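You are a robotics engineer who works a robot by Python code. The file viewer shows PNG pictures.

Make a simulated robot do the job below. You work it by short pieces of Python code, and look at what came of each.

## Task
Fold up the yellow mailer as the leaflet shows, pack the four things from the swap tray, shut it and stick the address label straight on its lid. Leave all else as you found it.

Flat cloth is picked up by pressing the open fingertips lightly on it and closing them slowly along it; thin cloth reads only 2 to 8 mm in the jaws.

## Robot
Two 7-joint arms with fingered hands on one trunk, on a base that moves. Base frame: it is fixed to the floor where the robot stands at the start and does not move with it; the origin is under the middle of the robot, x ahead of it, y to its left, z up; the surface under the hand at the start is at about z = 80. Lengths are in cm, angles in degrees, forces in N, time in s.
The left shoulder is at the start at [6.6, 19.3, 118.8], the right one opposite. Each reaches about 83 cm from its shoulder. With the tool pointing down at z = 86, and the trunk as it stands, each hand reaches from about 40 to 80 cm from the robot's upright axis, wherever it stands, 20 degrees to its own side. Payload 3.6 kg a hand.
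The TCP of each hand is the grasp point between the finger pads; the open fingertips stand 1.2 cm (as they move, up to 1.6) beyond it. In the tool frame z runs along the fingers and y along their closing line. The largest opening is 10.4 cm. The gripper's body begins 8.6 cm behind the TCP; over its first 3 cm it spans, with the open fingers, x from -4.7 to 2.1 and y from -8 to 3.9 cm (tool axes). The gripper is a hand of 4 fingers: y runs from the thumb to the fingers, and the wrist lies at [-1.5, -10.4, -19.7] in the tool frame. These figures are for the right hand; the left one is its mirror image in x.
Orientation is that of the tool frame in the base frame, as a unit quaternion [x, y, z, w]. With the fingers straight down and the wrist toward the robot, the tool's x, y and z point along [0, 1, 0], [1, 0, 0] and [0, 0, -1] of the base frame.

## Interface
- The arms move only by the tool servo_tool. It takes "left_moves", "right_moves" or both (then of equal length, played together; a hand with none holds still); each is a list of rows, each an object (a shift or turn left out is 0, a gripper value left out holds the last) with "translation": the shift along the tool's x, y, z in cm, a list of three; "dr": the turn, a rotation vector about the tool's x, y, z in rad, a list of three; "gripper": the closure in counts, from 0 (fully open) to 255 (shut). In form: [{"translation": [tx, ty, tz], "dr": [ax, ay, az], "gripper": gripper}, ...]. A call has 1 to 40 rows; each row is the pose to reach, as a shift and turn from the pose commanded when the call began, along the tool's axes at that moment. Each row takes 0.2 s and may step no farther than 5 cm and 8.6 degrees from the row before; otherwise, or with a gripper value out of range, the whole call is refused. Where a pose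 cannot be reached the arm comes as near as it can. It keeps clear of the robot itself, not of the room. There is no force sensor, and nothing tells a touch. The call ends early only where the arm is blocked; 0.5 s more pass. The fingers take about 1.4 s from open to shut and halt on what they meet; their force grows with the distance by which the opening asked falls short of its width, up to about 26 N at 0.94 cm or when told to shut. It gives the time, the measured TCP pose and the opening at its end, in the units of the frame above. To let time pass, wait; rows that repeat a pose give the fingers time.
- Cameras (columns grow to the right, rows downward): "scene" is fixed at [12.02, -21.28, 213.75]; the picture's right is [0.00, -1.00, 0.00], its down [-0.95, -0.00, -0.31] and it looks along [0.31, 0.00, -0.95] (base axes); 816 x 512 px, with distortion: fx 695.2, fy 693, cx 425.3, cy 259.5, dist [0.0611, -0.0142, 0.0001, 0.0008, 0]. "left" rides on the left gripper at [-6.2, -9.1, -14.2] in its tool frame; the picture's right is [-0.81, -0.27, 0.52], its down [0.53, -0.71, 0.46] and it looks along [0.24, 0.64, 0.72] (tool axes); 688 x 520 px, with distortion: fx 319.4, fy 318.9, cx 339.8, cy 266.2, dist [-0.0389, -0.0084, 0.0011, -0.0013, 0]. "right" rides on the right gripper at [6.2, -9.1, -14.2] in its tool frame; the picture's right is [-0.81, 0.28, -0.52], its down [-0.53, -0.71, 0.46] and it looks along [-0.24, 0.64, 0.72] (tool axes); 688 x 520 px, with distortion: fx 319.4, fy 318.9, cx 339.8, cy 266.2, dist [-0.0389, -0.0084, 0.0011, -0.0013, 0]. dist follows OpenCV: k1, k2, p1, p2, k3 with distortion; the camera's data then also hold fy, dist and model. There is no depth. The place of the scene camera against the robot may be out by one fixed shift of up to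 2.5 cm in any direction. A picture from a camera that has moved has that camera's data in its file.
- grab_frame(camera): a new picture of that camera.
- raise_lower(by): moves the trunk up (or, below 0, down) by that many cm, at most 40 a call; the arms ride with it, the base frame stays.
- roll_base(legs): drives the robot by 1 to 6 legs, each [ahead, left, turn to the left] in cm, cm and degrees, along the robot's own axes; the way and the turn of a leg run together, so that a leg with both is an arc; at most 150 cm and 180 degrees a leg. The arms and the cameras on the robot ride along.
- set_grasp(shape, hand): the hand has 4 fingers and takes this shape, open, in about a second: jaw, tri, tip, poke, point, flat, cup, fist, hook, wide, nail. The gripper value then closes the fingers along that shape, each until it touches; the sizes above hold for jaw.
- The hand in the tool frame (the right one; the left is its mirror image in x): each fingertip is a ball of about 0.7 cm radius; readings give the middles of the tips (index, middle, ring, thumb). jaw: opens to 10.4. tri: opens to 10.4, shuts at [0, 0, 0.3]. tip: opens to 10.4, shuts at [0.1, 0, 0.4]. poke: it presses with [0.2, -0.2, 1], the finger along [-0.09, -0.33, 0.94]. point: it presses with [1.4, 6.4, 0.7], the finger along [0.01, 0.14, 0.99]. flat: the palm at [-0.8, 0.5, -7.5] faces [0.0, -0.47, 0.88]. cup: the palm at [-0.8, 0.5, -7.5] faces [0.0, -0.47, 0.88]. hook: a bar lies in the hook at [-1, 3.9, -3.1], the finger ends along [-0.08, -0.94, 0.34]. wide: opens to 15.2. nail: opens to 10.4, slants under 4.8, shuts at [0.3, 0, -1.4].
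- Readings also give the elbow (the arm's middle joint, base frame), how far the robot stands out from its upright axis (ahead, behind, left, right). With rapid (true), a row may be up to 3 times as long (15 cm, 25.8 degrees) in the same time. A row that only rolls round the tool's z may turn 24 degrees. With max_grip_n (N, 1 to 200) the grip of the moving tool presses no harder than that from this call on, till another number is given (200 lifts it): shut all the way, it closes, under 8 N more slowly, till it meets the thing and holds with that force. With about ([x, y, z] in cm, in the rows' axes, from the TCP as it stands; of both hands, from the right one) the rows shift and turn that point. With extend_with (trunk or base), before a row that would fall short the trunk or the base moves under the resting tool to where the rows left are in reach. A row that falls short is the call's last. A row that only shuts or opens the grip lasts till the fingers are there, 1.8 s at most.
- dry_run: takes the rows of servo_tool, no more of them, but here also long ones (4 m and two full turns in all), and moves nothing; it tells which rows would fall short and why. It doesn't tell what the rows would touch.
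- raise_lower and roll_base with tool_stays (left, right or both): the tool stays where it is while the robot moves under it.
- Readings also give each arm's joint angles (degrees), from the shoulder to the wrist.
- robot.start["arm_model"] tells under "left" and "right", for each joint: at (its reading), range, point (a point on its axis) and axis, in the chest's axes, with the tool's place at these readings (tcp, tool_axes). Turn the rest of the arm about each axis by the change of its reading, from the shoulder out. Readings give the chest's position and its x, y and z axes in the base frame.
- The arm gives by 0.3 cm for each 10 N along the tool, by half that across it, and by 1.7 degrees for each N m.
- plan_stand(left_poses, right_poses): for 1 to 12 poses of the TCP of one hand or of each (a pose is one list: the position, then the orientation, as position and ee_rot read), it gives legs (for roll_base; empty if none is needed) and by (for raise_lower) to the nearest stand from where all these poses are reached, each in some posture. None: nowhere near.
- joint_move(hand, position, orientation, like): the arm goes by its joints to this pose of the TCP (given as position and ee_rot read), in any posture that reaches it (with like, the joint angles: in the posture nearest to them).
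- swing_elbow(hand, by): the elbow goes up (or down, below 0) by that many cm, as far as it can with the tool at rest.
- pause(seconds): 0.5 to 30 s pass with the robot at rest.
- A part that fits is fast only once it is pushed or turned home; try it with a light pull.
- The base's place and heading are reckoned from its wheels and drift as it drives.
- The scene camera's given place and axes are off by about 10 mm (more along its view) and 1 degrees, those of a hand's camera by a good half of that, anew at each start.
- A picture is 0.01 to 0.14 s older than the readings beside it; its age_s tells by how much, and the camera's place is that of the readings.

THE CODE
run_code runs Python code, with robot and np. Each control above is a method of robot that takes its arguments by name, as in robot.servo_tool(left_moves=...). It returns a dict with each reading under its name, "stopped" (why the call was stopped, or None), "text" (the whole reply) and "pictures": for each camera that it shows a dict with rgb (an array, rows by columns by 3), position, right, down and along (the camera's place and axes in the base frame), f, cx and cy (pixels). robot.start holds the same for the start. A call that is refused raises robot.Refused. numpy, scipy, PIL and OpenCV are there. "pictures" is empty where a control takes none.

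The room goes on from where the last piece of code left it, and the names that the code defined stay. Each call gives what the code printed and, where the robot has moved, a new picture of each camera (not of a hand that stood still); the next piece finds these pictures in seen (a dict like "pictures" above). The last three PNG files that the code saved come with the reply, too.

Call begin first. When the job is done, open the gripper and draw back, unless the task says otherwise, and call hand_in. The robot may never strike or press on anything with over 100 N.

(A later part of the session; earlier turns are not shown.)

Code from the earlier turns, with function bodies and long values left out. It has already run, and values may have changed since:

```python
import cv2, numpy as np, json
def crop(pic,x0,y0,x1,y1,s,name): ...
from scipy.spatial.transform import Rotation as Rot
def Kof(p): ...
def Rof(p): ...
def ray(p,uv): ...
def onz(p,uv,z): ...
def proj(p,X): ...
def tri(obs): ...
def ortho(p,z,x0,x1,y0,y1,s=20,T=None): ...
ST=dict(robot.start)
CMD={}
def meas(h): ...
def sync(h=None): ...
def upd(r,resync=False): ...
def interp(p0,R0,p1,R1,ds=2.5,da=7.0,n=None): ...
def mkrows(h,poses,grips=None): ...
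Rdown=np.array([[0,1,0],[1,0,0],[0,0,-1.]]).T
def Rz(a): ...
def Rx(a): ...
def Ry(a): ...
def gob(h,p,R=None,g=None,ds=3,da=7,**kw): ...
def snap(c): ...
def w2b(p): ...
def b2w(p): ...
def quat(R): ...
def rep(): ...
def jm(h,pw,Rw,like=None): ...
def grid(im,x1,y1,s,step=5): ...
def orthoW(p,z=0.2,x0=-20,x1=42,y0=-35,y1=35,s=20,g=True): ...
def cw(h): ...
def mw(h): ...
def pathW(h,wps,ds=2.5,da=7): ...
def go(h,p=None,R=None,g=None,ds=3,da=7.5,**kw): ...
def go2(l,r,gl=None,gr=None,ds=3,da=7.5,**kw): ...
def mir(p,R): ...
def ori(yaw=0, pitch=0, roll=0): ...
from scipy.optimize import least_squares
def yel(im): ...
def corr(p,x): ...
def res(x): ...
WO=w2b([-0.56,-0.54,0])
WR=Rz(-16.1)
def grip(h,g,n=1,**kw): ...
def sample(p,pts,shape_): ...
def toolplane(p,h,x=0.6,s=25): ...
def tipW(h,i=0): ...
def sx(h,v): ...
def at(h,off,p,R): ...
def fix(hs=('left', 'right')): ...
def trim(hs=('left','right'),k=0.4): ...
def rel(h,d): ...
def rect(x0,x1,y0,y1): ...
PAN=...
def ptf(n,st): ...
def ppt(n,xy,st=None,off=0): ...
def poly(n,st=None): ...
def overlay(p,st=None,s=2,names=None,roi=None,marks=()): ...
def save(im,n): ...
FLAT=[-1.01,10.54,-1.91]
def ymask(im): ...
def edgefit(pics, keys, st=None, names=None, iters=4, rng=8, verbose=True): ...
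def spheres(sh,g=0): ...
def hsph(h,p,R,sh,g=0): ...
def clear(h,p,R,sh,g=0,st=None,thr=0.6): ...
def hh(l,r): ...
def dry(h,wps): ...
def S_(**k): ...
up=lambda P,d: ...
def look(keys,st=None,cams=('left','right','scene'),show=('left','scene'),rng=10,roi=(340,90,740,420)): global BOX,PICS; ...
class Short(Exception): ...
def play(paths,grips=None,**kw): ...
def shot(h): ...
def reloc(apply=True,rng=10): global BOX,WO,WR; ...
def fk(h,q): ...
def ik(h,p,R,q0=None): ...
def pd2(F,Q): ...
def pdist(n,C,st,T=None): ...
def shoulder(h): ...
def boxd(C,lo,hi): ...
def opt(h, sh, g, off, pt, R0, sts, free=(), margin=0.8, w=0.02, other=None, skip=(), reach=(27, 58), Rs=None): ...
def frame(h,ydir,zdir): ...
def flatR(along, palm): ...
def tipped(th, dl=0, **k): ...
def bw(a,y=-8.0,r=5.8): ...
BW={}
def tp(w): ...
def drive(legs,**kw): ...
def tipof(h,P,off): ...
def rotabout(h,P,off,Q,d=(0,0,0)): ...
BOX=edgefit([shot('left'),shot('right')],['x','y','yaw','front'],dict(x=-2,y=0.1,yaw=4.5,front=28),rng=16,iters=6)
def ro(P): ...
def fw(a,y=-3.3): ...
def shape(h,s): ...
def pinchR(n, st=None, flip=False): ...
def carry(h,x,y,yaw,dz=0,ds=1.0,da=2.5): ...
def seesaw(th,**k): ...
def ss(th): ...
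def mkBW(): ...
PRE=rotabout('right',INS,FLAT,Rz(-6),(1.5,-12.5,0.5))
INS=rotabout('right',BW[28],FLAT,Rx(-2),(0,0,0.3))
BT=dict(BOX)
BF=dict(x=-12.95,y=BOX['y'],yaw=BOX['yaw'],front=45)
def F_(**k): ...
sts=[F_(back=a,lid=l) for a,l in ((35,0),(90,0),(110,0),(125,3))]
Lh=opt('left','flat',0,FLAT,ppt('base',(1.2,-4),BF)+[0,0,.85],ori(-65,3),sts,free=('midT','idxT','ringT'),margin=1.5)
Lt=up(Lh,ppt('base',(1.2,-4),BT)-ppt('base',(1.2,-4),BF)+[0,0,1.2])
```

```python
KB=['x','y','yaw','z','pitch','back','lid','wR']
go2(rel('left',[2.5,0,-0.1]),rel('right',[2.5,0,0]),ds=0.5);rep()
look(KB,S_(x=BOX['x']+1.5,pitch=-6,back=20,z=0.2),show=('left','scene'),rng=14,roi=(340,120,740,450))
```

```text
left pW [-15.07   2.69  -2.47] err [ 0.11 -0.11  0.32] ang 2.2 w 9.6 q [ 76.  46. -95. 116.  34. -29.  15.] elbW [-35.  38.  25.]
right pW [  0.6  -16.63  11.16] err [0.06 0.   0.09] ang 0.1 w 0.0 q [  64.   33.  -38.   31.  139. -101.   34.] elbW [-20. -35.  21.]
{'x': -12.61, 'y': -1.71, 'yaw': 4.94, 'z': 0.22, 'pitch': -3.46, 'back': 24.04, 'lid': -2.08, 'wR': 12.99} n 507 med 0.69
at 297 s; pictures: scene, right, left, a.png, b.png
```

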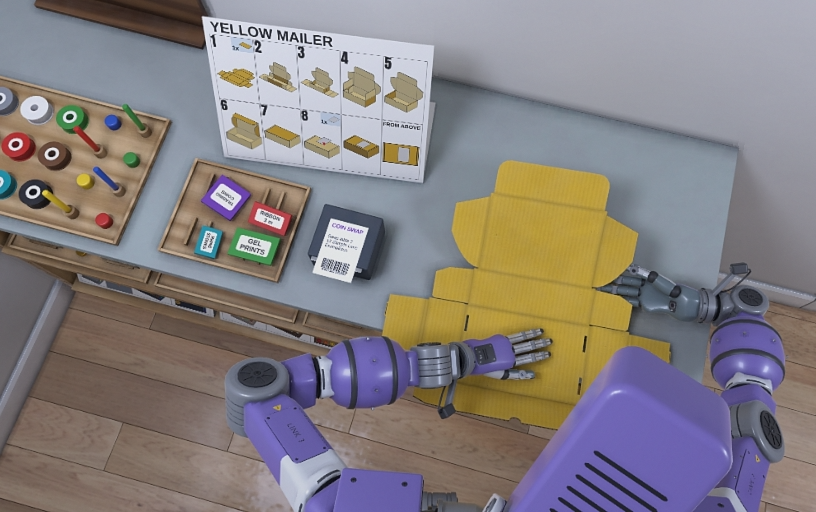

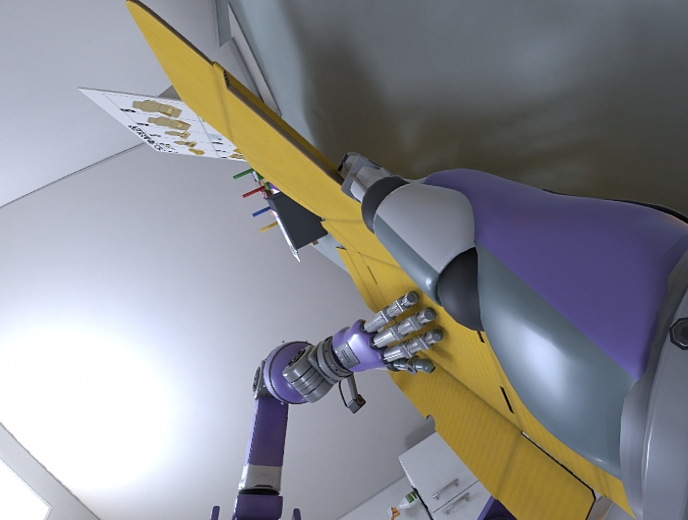

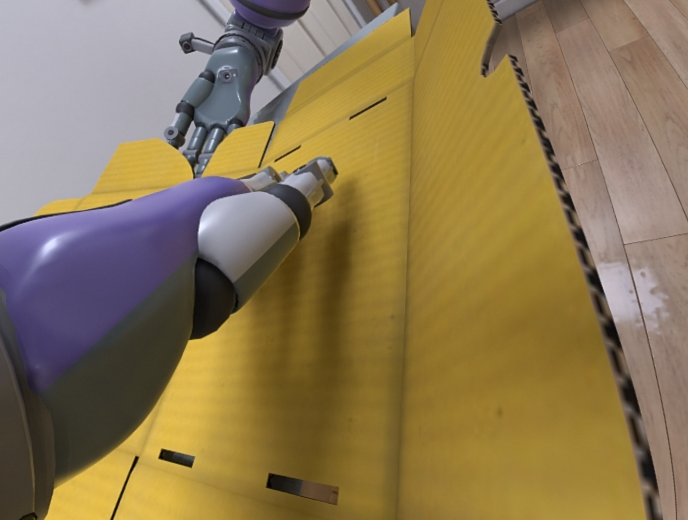

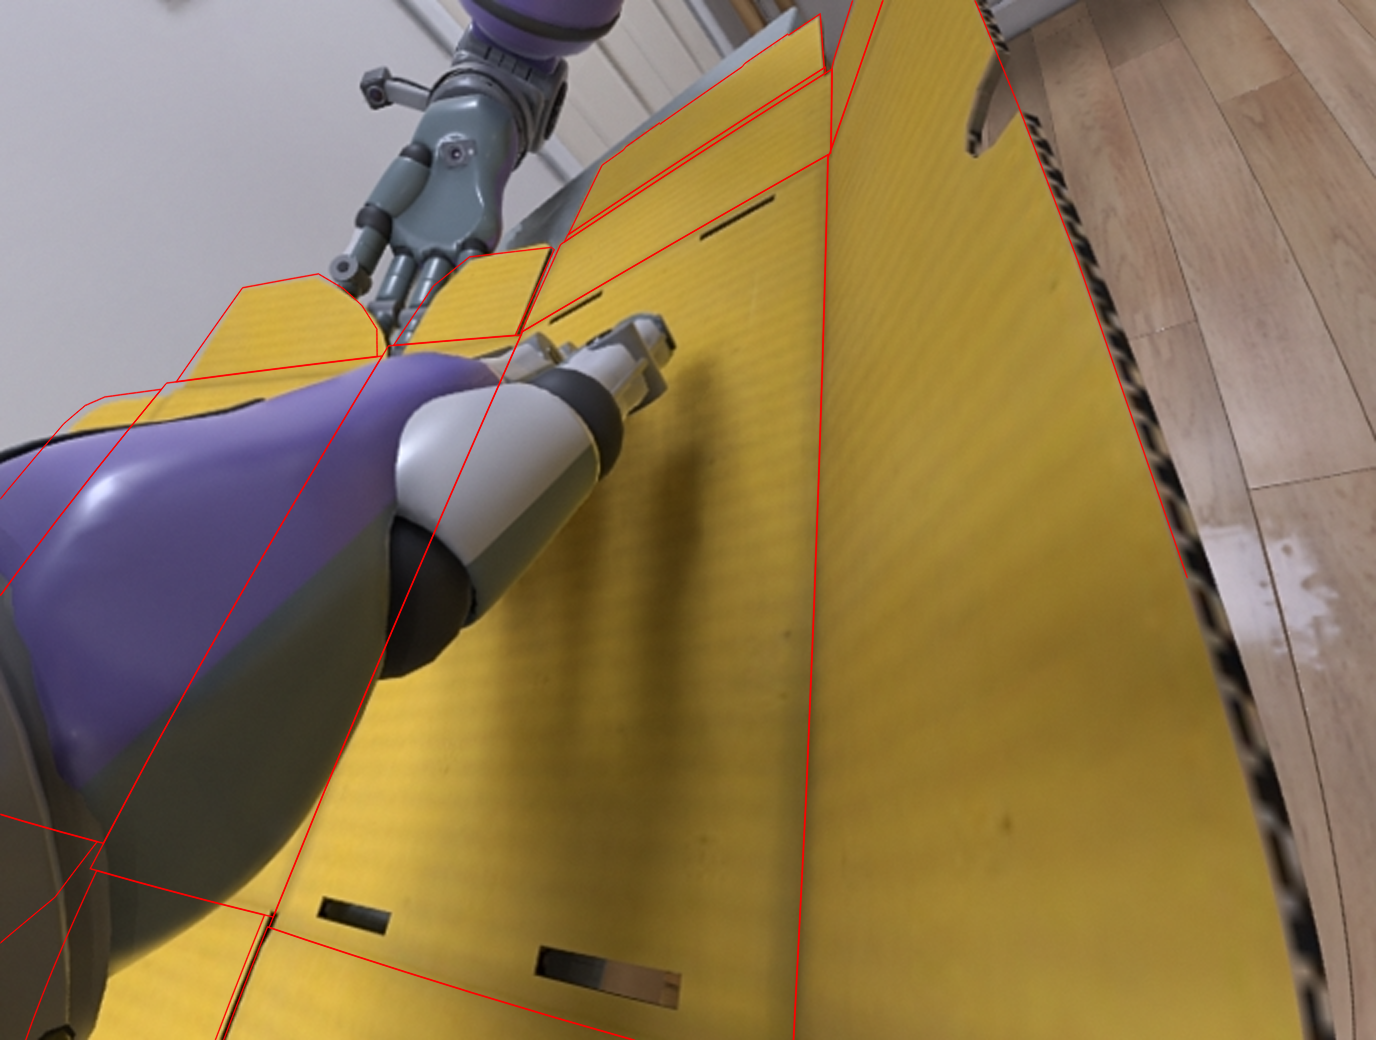

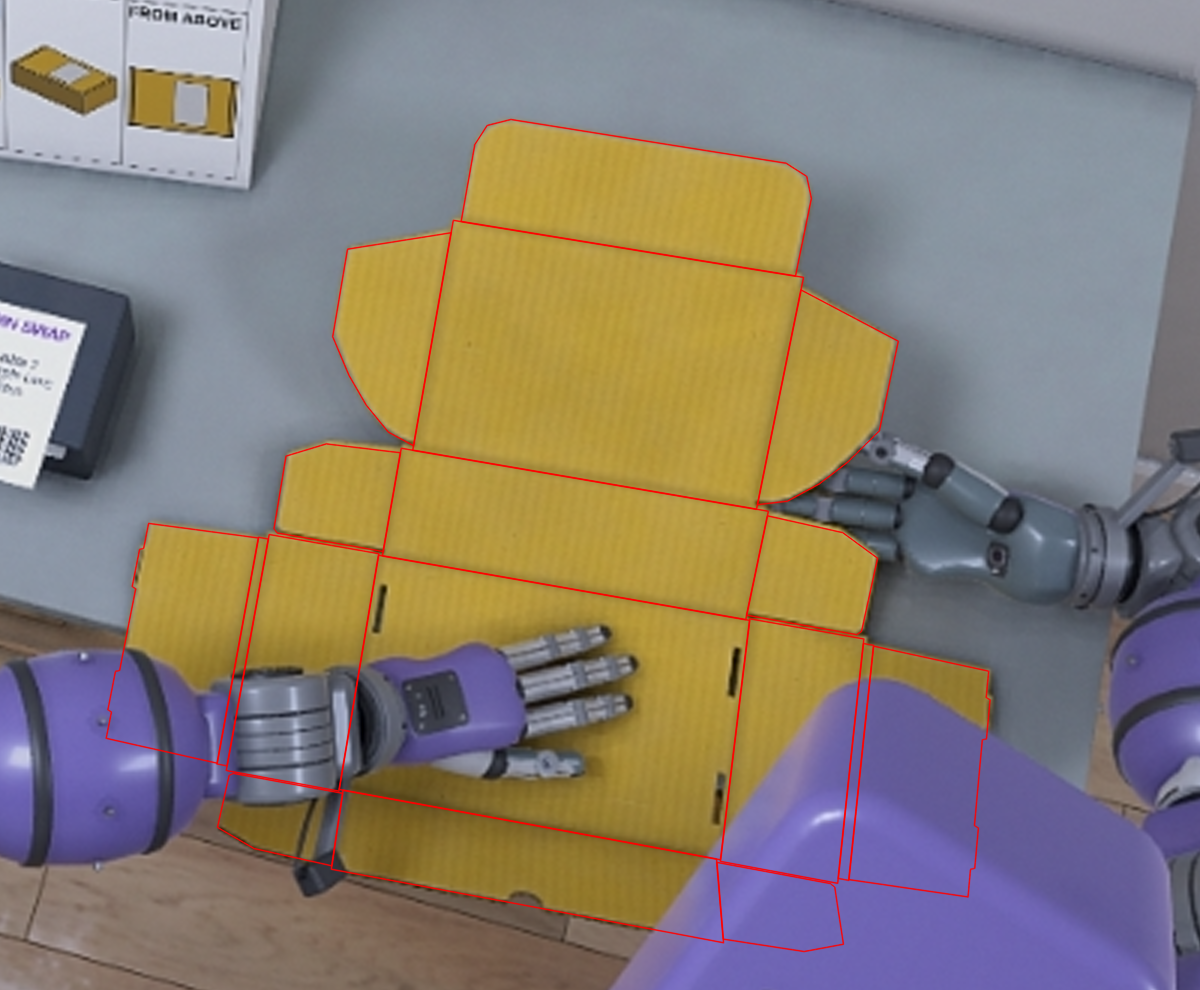

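```python
def ride(legs):
    # drive with the arms riding; keep my commanded offsets
    D={h:(meas(h)[1].T@(CMD[h][0]-meas(h)[0]),meas(h)[1].T@CMD[h][1]) for h in CMD}
    drive(legs);return D
D=ride([[4,-0.7,0]]);rep();print(D['left'][0],ST['left_fingertips'])
look(KB,S_(x=BOX['x']+2.5,pitch=-1,back=27,z=0.1),show=('left','scene'),rng=16,roi=(340,120,740,450))
print(tipW('left',1),tipW('right',1))
```

```text
[1.51, -34.91, -4.5] None chestW [-43.12  -5.17  41.22]
left pW [-10.68   2.96  -2.58] err [0. 0. 0.] ang 0.0 w 9.6 q [ 76.  46. -95. 116.  34. -30.  15.] elbW [-31.  38.  25.]
right pW [  4.69 -16.7   11.  ] err [0. 0. 0.] ang 0.0 w 0.0 q [  64.   33.  -38.   31.  139. -101.   34.] elbW [-16. -35.  21.]
[-0.06 -0.2   0.29] [[-1.16, 9.61, -2.52], [1.27, 10.44, -1.84], [3.24, 9.92, -2.47], [-4.05, 5.57, -4.71]]
{'x': -8.35, 'y': -1.35, 'yaw': 3.59, 'z': 0.33, 'pitch': 0.04, 'back': 23.64, 'lid': 2.22, 'wR': 16.09} n 494 med 0.8
[-4.63 -5.15  0.82] [  7.74 -11.     2.08]
at 299 s; pictures: scene, right, left, a.png, b.png
```

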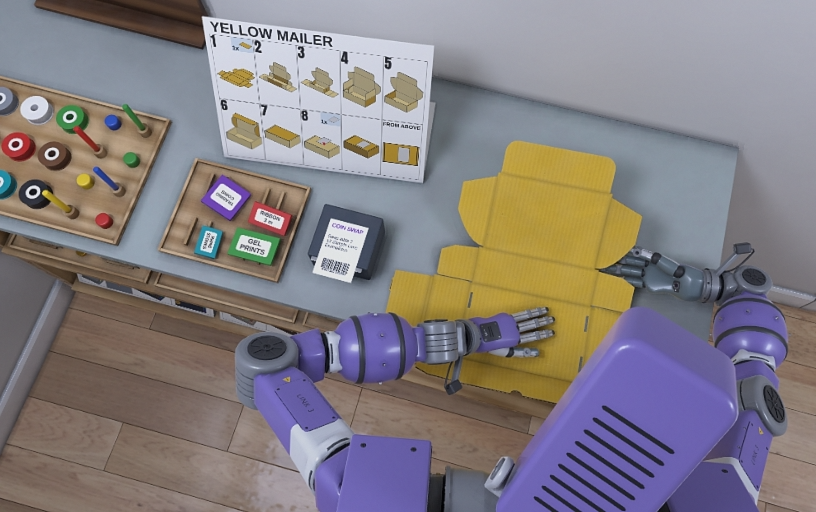

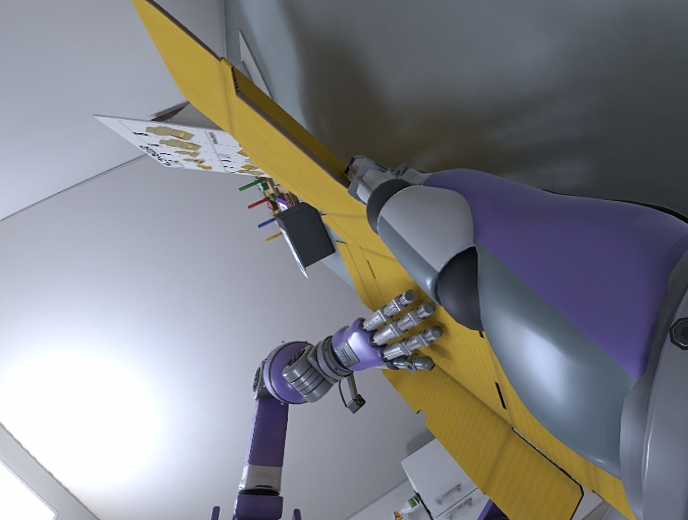

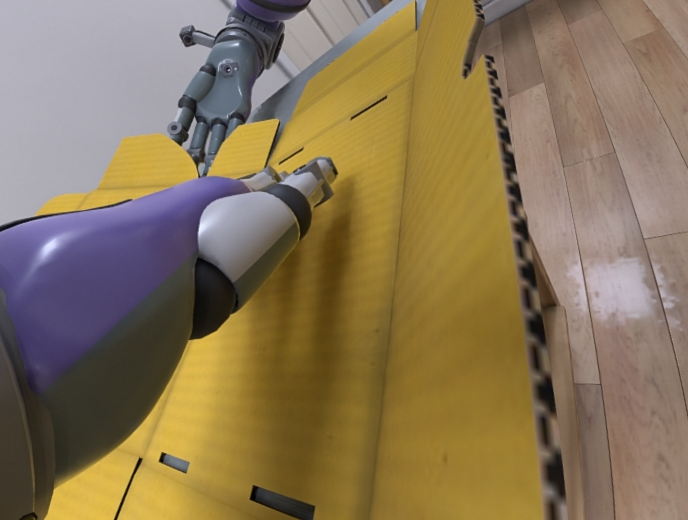

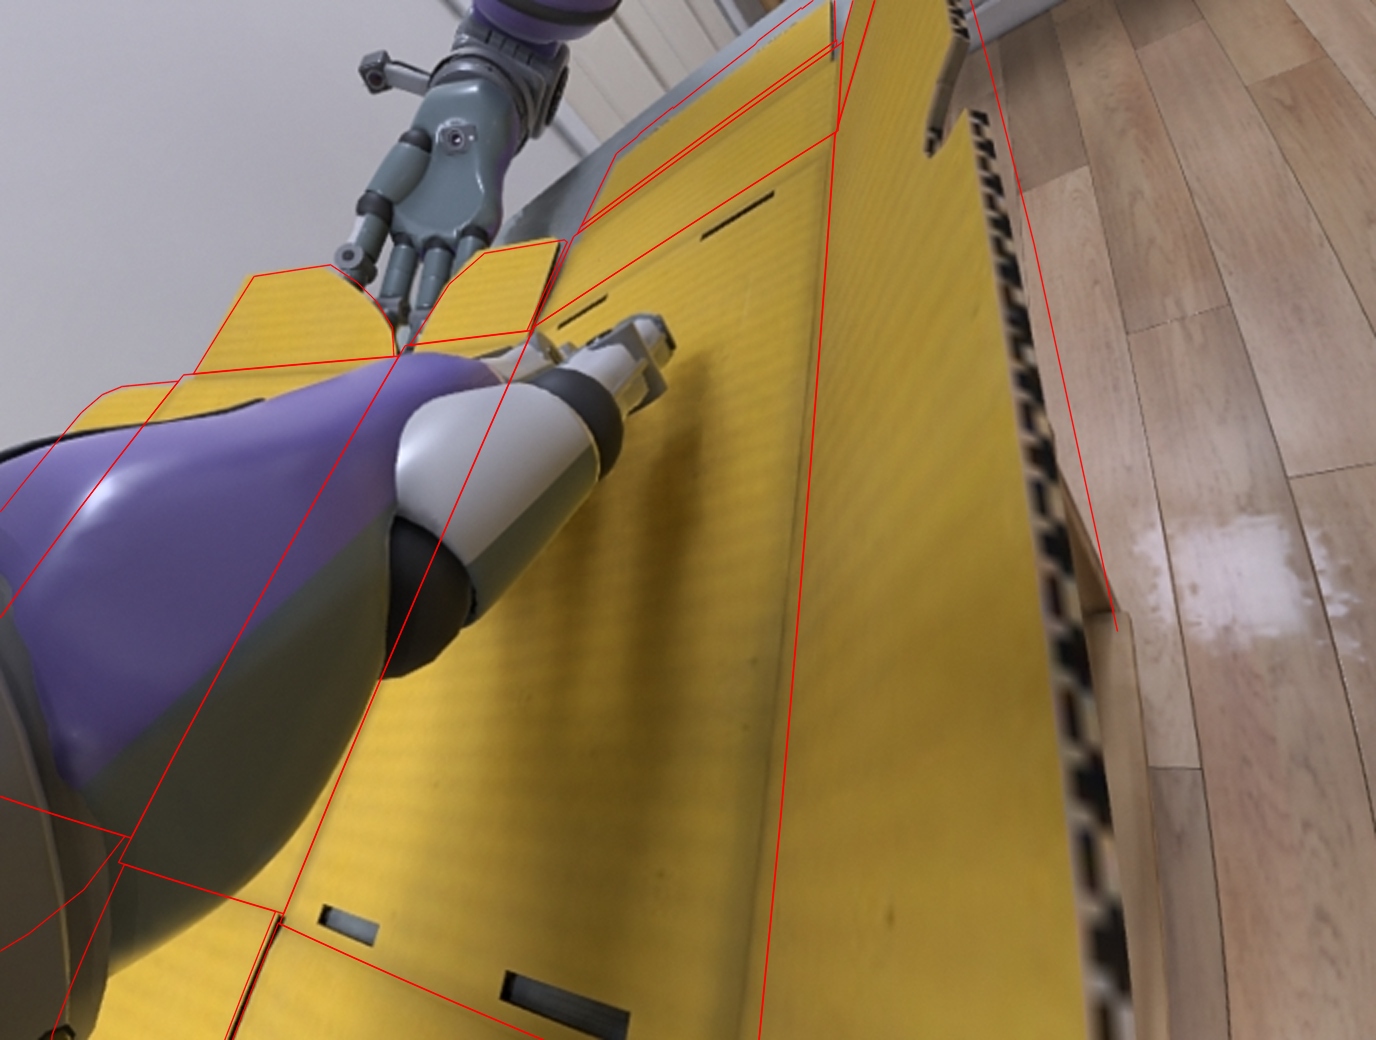

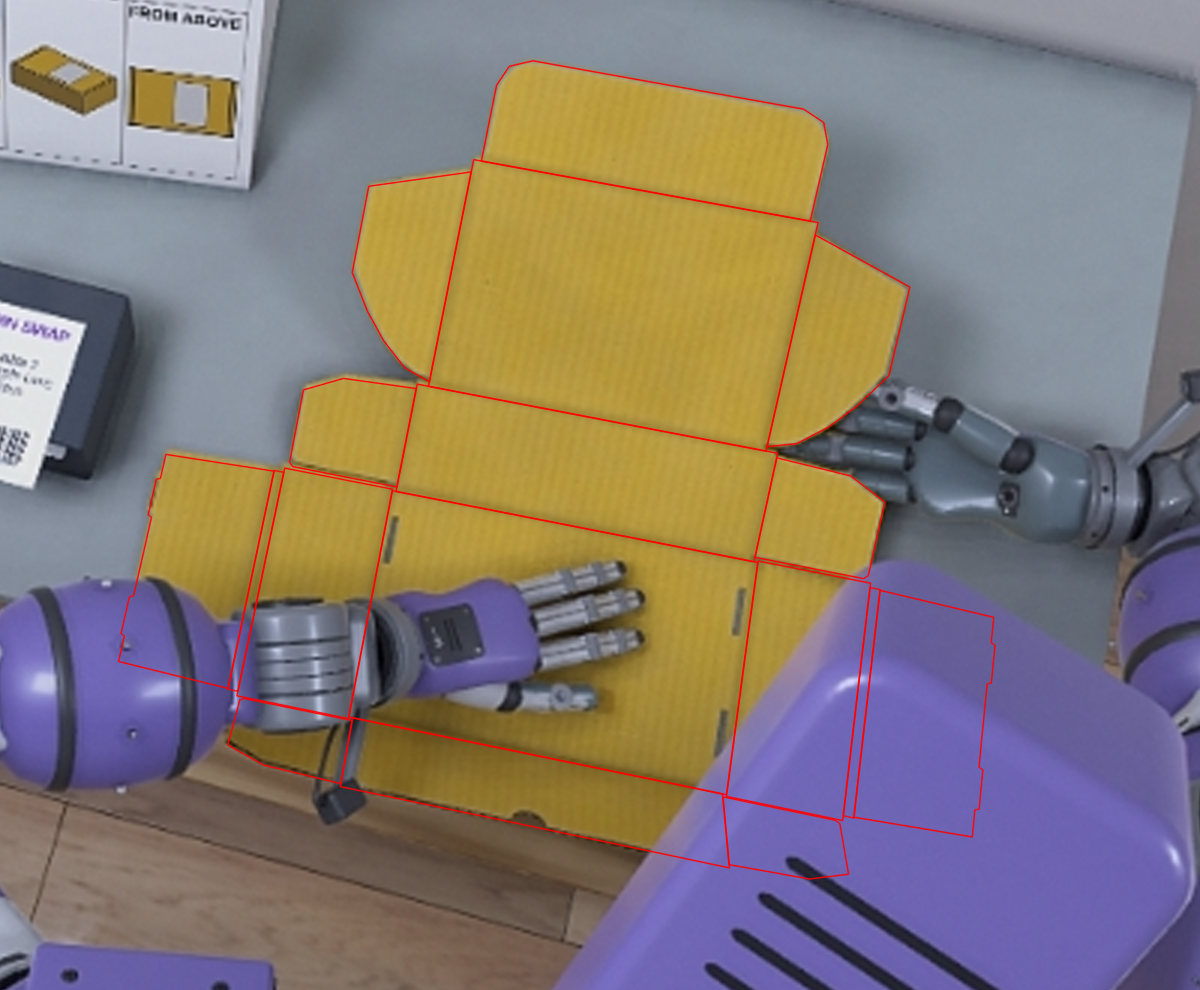

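```python
BOX.update(z=0,pitch=0,roll=0,back=26,lid=0)
def reloc(keys=(),rng=10):
    global WO,WR,BOX
    ps,pl,pr=shot('scene'),shot('left'),shot('right')
    s=edgefit([ps],['x','y','yaw'],rng=rng)
    hfit=edgefit([pl,pr],['x','y','yaw']+list(keys),st=s,rng=rng,iters=6)
    s=edgefit([ps],['x','y','yaw'],st=hfit,rng=rng)
    c=w2b([hfit['x'],hfit['y'],0]);WR=WR@Rz(hfit['yaw']-s['yaw']);WO=c-WR@np.array([s['x'],s['y'],0]);BOX=s
reloc(['back','lid','front','wR'])
print(tipW('left',1),tipW('right',1))
for a in (90,105,115,125): print(a,clear('left',*cw('left'),'flat',0,S_(back=a,lid=3,wR=0),thr=1.2))
BOX['wR']=0
mkBW()
```

```text
{'x': -8.29, 'y': -1.26, 'yaw': 3.19} n 192 med 0.55
{'x': -8.34, 'y': -1.61, 'yaw': 4.51, 'back': 25.74, 'lid': 0.29, 'front': 49.7, 'wR': 16.62} n 318 med 0.81
{'x': -8.27, 'y': -1.28, 'yaw': 3.25} n 191 med 0.64
[-4.64 -4.9   0.82] [  7.6  -11.02   2.08]
90 ['base:idxT -0.1', 'table:idxT 0.1']
105 ['base:idxT -0.1', 'table:idxT 0.1']
115 ['base:idxT -0.1', 'table:idxT 0.1']
125 ['base:idxT -0.1', 'back:ring 0.6', 'lid:flange 0.6', 'wL:wrist -1.4', 'table:idxT 0.1']
28 [  2.51 -15.48  10.5 ] (array([ 59.,  34., -38.,  39., 143., -98.,  35.]), 0.0) ['back:midT 0.0', 'lid:idxT -0.0', 'ebR:ring -1.0', 'wR:idx -0.0', 'table:ring 0.3']
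45 [ -0.46 -16.15  10.38] (array([  60.,   35.,  -39.,   41.,  139., -102.,   15.]), 0.0) ['back:midT 0.0', 'lid:idxT -0.2', 'ebR:palm -0.8', 'wR:idx 0.0']
60 [ -3.03 -16.97   8.92] (array([  58.,   35.,  -37.,   43.,  136., -104.,   -4.]), 0.0) ['back:idxT -0.0', 'lid:idxT -0.3', 'ebR:palm -0.7', 'wR:idx -0.0']
75 [ -4.98 -17.02   8.55] (array([ 54.,  43., -36.,  61., 130., -95., -10.]), 0.0) ['back:idxT -0.0', 'lid:idxT -0.3', 'ebR:palm -0.4', 'wR:idx 0.0']
90 [ -7.17 -16.77   7.69] (array([ 45.,  50., -31.,  79., 125., -83., -14.]), 0.0) ['back:idxT 0.0', 'lid:idxT -0.3', 'ebR:palm 0.2', 'wR:idx -0.0']
105 [ -8.86 -16.87   5.51] (array([ 35.,  51., -24.,  87., 122., -75., -27.]), 0.0) ['back:idxT 0.0', 'lid:idxT -0.3', 'ebR:palm 0.2', 'wR:idx -0.0']
120 [ -8.98 -18.26   4.86] (array([ 43.,  49., -30.,  78., 122., -86., -34.]), 0.0) ['back:ringT 0.1', 'lid:idxT 0.2', 'wR:thb 0.4']
at 299 s; pictures: none, as the robot has not moved
```

```python
go('left',*up(cw('left'),[0,0,-0.55]),ds=0.3);print(ST['left_fingertips'])
play({'right':pathW('right',[BW[45],BW[60]],ds=0.7,da=3.5)});rep()
look(['x','y','yaw','back','lid','front'],S_(back=55),show=(),rng=16)
play({'right':pathW('right',[BW[75],BW[90]],ds=0.7,da=3.5)});rep()
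look(['x','y','yaw','back','lid','front'],S_(back=85),show=('left','right','scene'),rng=16,roi=(340,120,740,450))
```

```text
[[-1.16, 9.61, -2.52], [1.05, 10.51, -1.92], [3.31, 9.84, -2.39], [-4.05, 5.57, -4.71]]
left pW [-10.84   3.24  -3.01] err [-0.33 -0.09  0.12] ang 0.8 w 0.0 q [ 76.  46. -95. 115.  34. -28.  15.] elbW [-30.  39.  25.]
right pW [ -2.81 -17.     9.05] err [ 0.23 -0.03  0.13] ang 0.6 w 9.58 q [  57.   35.  -33.   43.  133. -104.   -3.] elbW [-19. -36.  19.]
{'x': -9.31, 'y': -1.13, 'yaw': 1.5, 'back': 58.55, 'lid': -4.63, 'front': 43.47} n 419 med 1.39
left pW [-10.79   3.22  -2.98] err [-0.28 -0.11  0.15] ang 1.1 w 0.0 q [ 75.  46. -95. 115.  33. -28.  15.] elbW [-31.  39.  25.]
right pW [ -7.03 -16.64   7.71] err [0.13 0.12 0.02] ang 0.5 w 0.01 q [ 44.  49. -29.  79. 125. -82. -14.] elbW [-25. -44.  21.]
{'x': -9.8, 'y': -0.64, 'yaw': -0.12, 'back': 90.31, 'lid': -4.26, 'front': 45.63} n 537 med 1.43
at 305 s; pictures: scene, right, left, a.png, b.png, c.png
```

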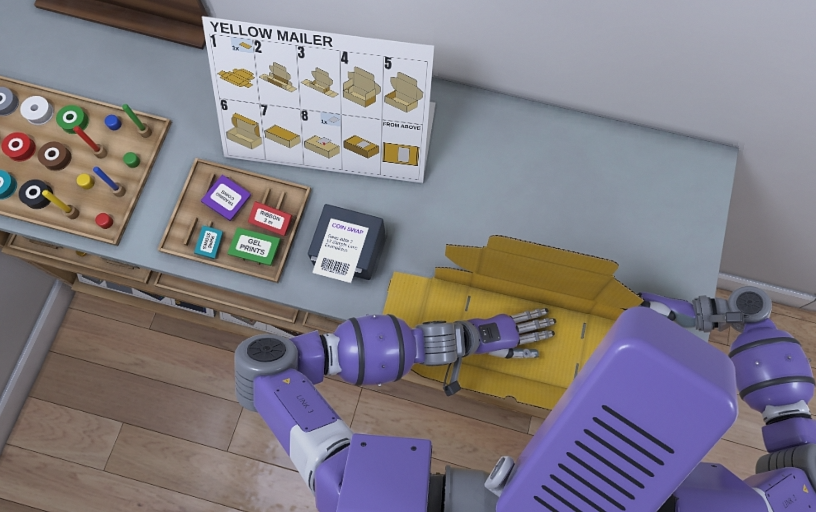

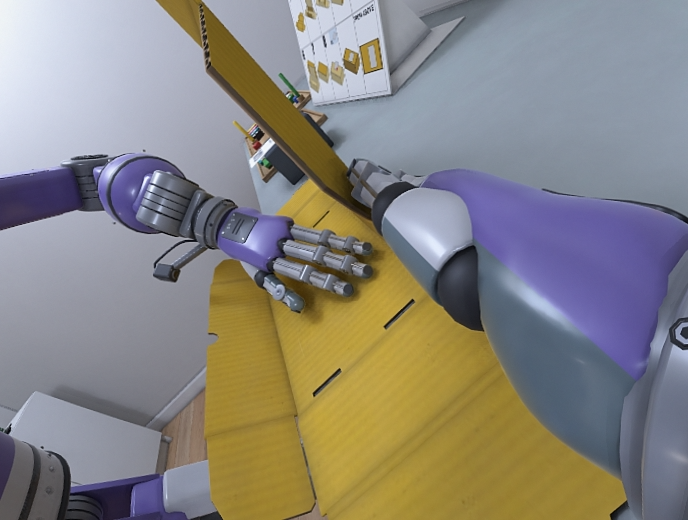

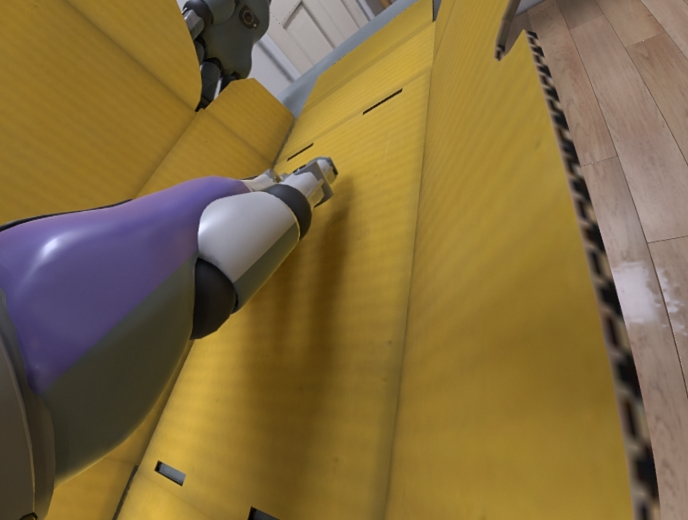

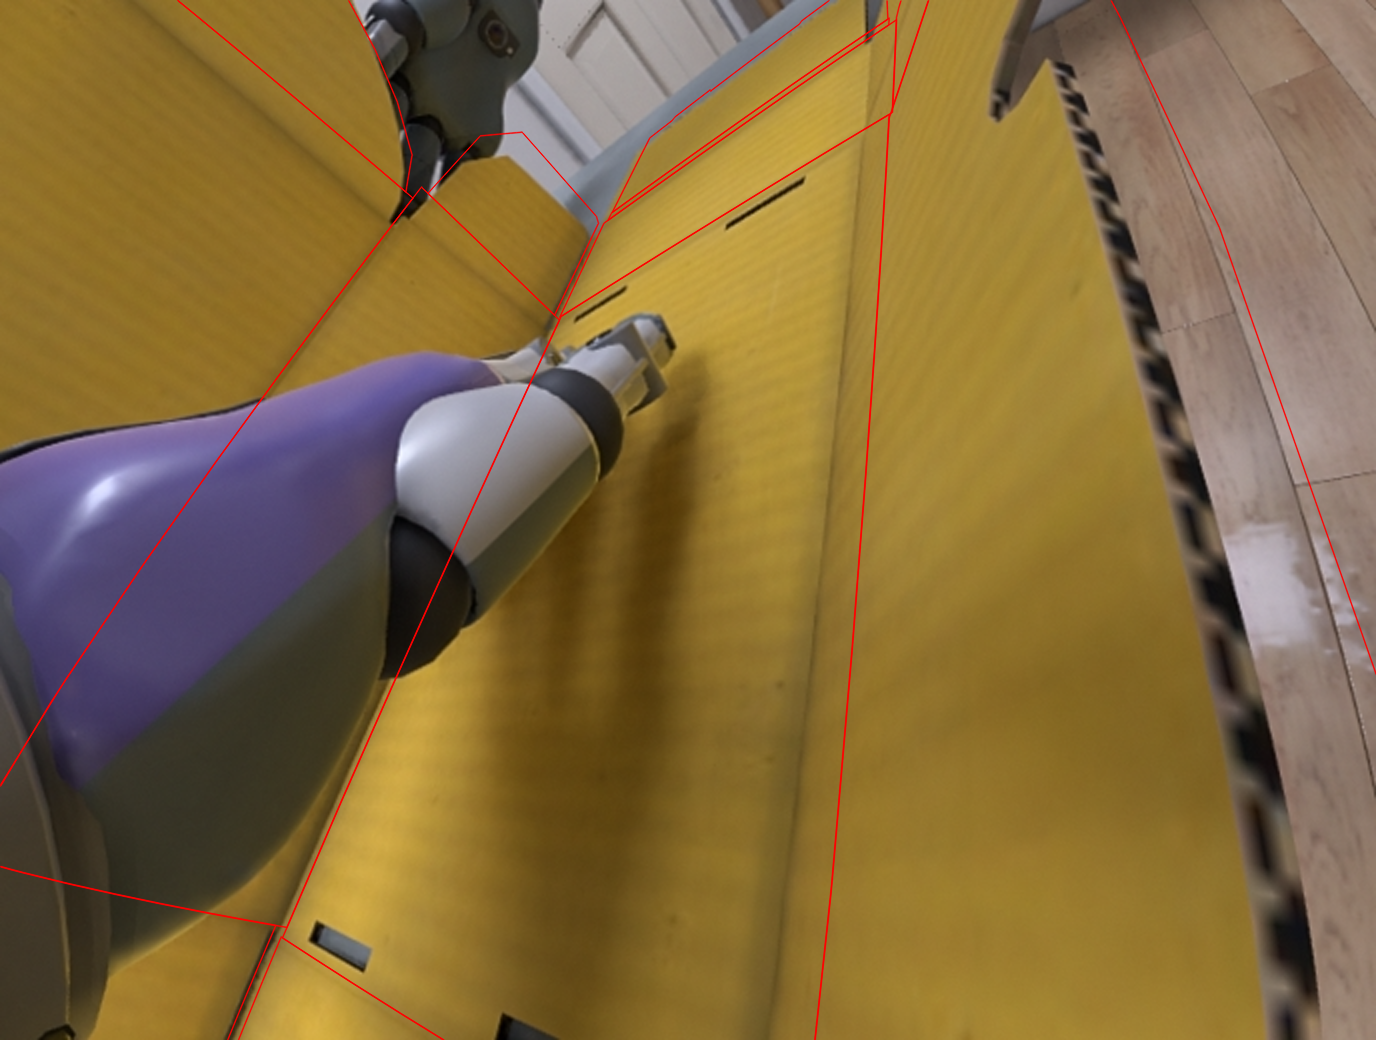

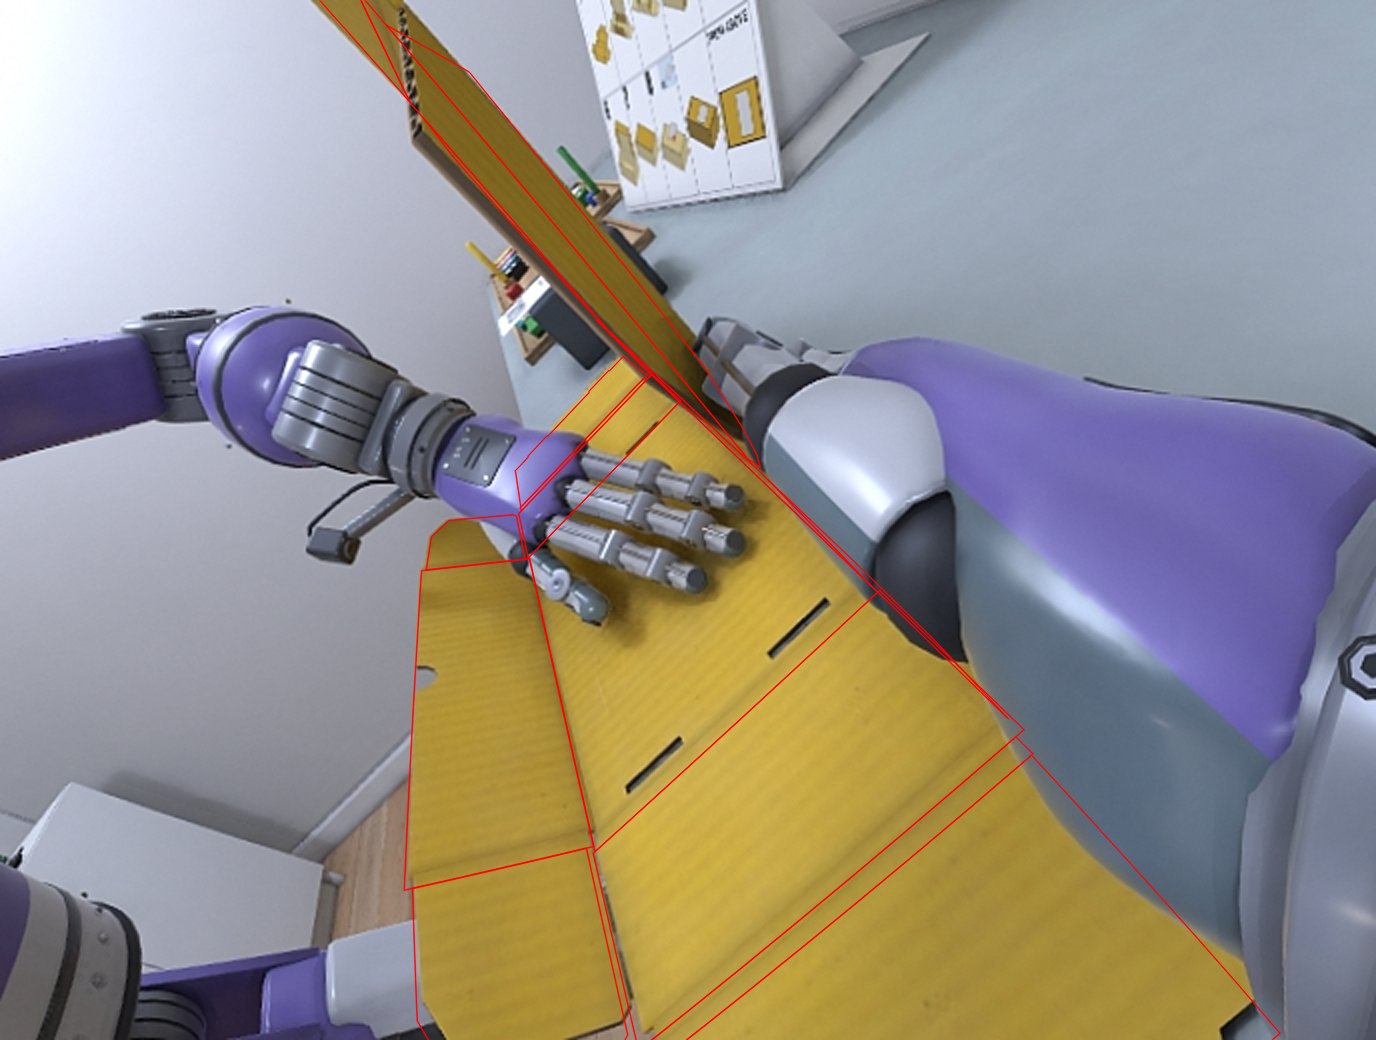

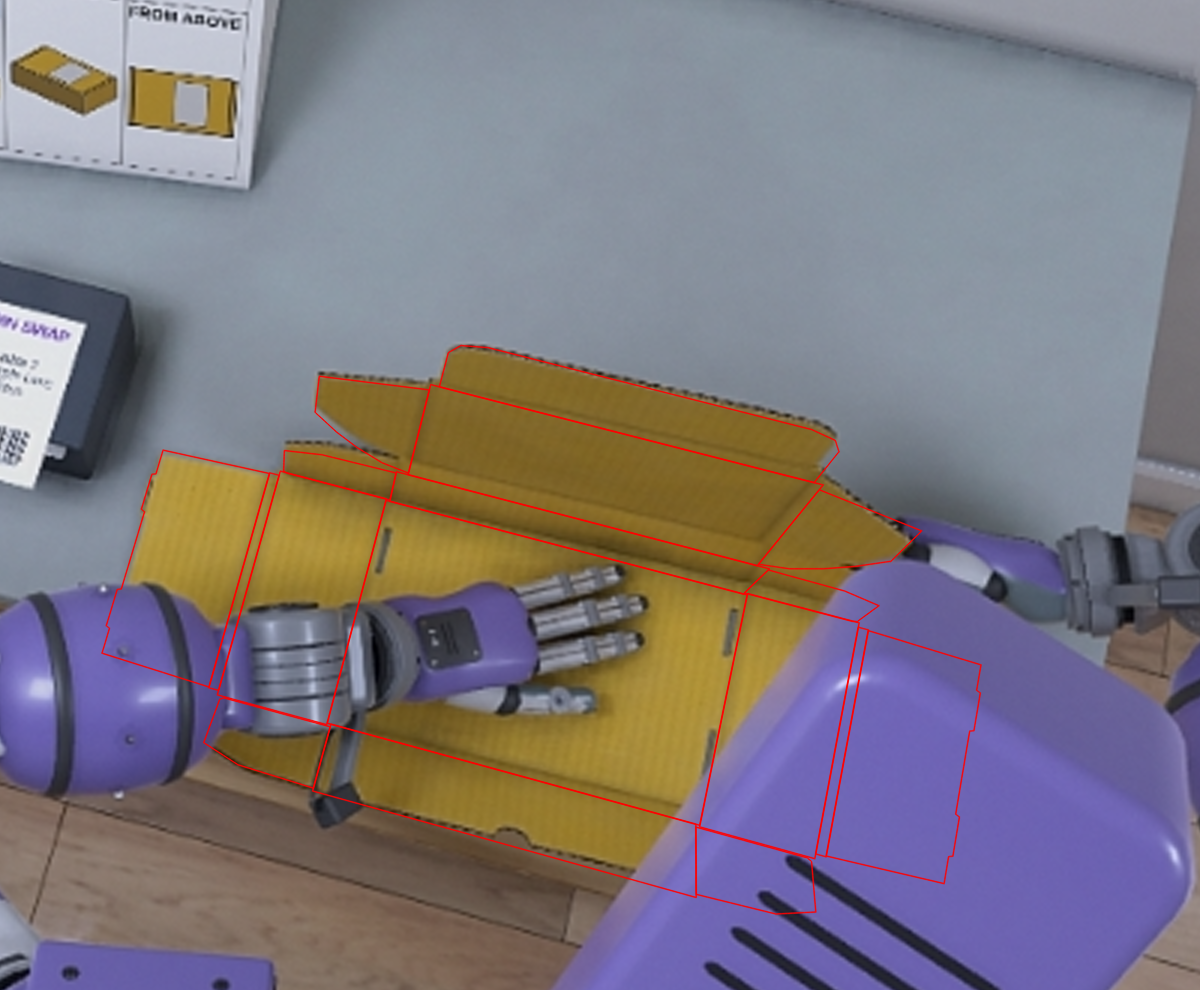

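```python
SLOTS=[rect(a,b,c*11.18,c*11.68) for a,b in ((2.5,5.65),(-5.65,-2.5)) for c in (1,-1)]
def curg(h):
    sh=ST[h+'_shape']
    if sh in('jaw','tip','nail','tri'):
        w=ST[h+'_fingertips'][0][1]-ST[h+'_fingertips'][3][1];return ('jaw' if sh=='tri' else sh),float(np.clip((11.7-w)/10.5*255,0,255))
    return {'fist':'poke','cup':'flat'}.get(sh,sh),0
def cursph(h): return hsph(h,*mw(h),*curg(h))
def robotmask(p):
    m=np.zeros(p['rgb'].shape[:2],'u1')
    for h in ('left','right'):
        n,C,r=cursph(h);k=[i for i,a in enumerate(n) if not(p['cam']==h and a in('cam','wrist','flange'))]
        w=C[n.index('wrist')];e=b2w(ST[h+'_elbow']);C=C[k];r=r[k]
        if p['cam']!=h:
            C=np.vstack([C,np.linspace(w,e,8)[2:],np.linspace(e,shoulder(h),6)]);r=np.r_[r,[6.5,7.5,7,5.5,5.5,6],[6]*6]
        c=(w2b(C)-p['position'])@Rof(p)
        for cc,u,rr in zip(c,proj(p,w2b(C)),r):
            if cc[2]>1 and np.hypot(cc[0],cc[1])<1.7*cc[2]: cv2.circle(m,(int(u[0]),int(u[1])),int(p['f']*(rr+.25)/cc[2]*np.linalg.norm(cc)/cc[2])+2,1,-1)
    return m
_shot=shot
def shot(h):
    p=_shot(h);p['mask']=robotmask(p);p['ym']=ymask(p['rgb']).astype('f4');return p
TH=0.25
def face(n,p,st):
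    R,t=ptf(n,st);return TH/2*np.sign((b2w(p['position'])-t)@R[:,2])
def sproj(p,X,st):
    if p['cam']=='scene' and ('sx' in st): X=X@Rz(st['syaw']).T+[st['sx'],st['sy'],0]
    return proj(p,w2b(X))
def edgefit(pics,keys,st=None,names=None,iters=5,rng=8,verbose=True,nuis=True,pw=0.05):
    st=dict(st or BOX);keys=list(keys)
    if nuis and len(pics)>1 and any(p['cam']=='scene' for p in pics):
        keys+=['sx','sy','syaw']
        for k in keys[-3:]: st.setdefault(k,0.)
    for it in range(iters):
        obs=[];rg=rng if it<iters-2 else max(4,rng//2)
        for p in pics:
            ym=p['ym'];Hh,Ww=ym.shape;sil=np.zeros((Hh*2,Ww*2),'u1')
            def fill(n,F,v):
                P=ppt(n,F,st,face(n,p,st));P=np.vstack([np.linspace(P[i],P[(i+1)%len(P)],10) for i in range(len(P))])
                c=(w2b(P)-p['position'])@Rof(p);ok=(c[:,2]>1)&(np.hypot(c[:,0],c[:,1])<1.7*c[:,2])
                if ok.sum()>2: cv2.fillPoly(sil,[((sproj(p,P[ok],st)+.5)*2).astype('i4')],v)
            for n in PAN:
                fill(n,PAN[n][3],1)
                if n=='base':
                    for F in SLOTS: fill(n,F,0)
            for n,F,slot in [(n,PAN[n][3],0) for n in (names or PAN)]+[('base',F,1) for F in SLOTS if p['cam']!='scene']:
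                F=np.array(F,float);off=face(n,p,st);e_=1.0 if slot else 3
                for i in range(len(F)):
                    a,b=F[i],F[(i+1)%len(F)];Ln=np.linalg.norm(b-a)
                    if Ln<0.45: continue
                    t=np.linspace(0,1,int(Ln/0.7)+3)[1:-1];Q=a+(b-a)*t[:,None]
                    if Ln<1 and slot: Q=np.repeat(Q,3,0)
                    X=ppt(n,Q,st,off);c=(w2b(X)-p['position'])@Rof(p)
                    uv=sproj(p,X,st);d=sproj(p,ppt(n,Q+(b-a)/Ln*0.1,st,off),st)-uv
                    d/=np.linalg.norm(d,axis=1)[:,None]+1e-9;nr=np.c_[d[:,1],-d[:,0]]
                    for q,u,m,cc in zip(Q,uv,nr,c):
                        if cc[2]<1 or np.hypot(cc[0],cc[1])>1.4*cc[2] or not(rg+3<u[0]<Ww-rg-3 and rg+3<u[1]<Hh-rg-3): continue
                        if p['mask'][int(u[1]),int(u[0])]: continue
                        s1=sil[int((u[1]+e_*m[1])*2+1),int((u[0]+e_*m[0])*2+1)];s2=sil[int((u[1]-e_*m[1])*2+1),int((u[0]-e_*m[0])*2+1)]
                        if s1==s2: continue
                        if s1: m=-m
                        ss=np.arange(-rg,rg+.1,.5);pp=(u+ss[:,None]*m).astype('f4')
                        v=cv2.remap(ym,pp[:,:1],pp[:,1:],cv2.INTER_LINEAR).ravel()
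                        k=np.where((v[:-1]>=.55)&(v[1:]<.55))[0]
                        if len(k)==0: continue
                        k=k[np.argmin(abs(ss[k]))];e=ss[k]+.5*(v[k]-.55)/(v[k]-v[k+1])
                        obs.append((id(p),n,off,q,u+e*m,m))
        G={}
        for o in obs: G.setdefault(o[:3],[]).append(o[3:])
        G={k:[np.array(z) for z in zip(*v)] for k,v in G.items()};PD={id(p):p for p in pics}
        x0=np.array([st.get(k,0.) for k in keys],float);wt=np.array([1.5 if k in('sx','sy','syaw') else pw for k in keys])
        def f(x):
            s=dict(st);s.update(zip(keys,x))
            return np.concatenate([((sproj(PD[k[0]],ppt(k[1],v[0],s,k[2]),s)-v[1])*v[2]).sum(1) for k,v in G.items()]+[(x-x0)*wt])
        so=least_squares(f,x0,loss='cauchy',f_scale=2.0 if it<iters-2 else 1.0);st.update(zip(keys,[round(float(v),2) for v in so.x]))
    if verbose: print({k:st[k] for k in keys},'n',len(obs),'med',round(float(np.median(abs(so.fun))),2))
    return st
def applyS():
    # move the work frame so that the scene camera agrees with the hands
    global WO,WR
    if 'sx' not in BOX: return
    Q=Rz(BOX['syaw']);t=np.array([BOX['sx'],BOX['sy'],0]);c=Q@[BOX['x'],BOX['y'],0]+t
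    WR=WR@Q.T;WO=WO-WR@t;BOX.update(x=round(c[0],2),y=round(c[1],2),yaw=BOX['yaw']+BOX['syaw'],sx=0.,sy=0.,syaw=0.)
def look(keys,st=None,cams=('left','right','scene'),show=('left','right'),rng=12,roi=(340,120,740,450),iters=6,ap=False):
    global BOX,PICS
    PICS={c:shot(c) for c in cams}
    BOX=edgefit(list(PICS.values()),keys,st=st,rng=rng,iters=iters)
    if ap: applyS()
    for n,c in zip('abc',show):
        p=_shot(c) if c=='scene' else PICS[c]
        save(overlay(p,s=3,roi=roi) if c=='scene' else overlay(p),n)
look(['x','y','yaw','back','lid','front','wR','ebR'],S_(x=-9.4,back=75,lid=10,wR=10,front=48),show=('left','right','scene'),rng=16,iters=8,ap=True)
```

```text
{'x': -9.61, 'y': -0.09, 'yaw': 0.44, 'back': 88.77, 'lid': -1.63, 'front': 49.61, 'wR': 0.77, 'ebR': -3.65, 'sx': 0.22, 'sy': -0.65, 'syaw': 0.68} n 484 med 0.9
at 305 s; pictures: a.png, b.png, c.png
```

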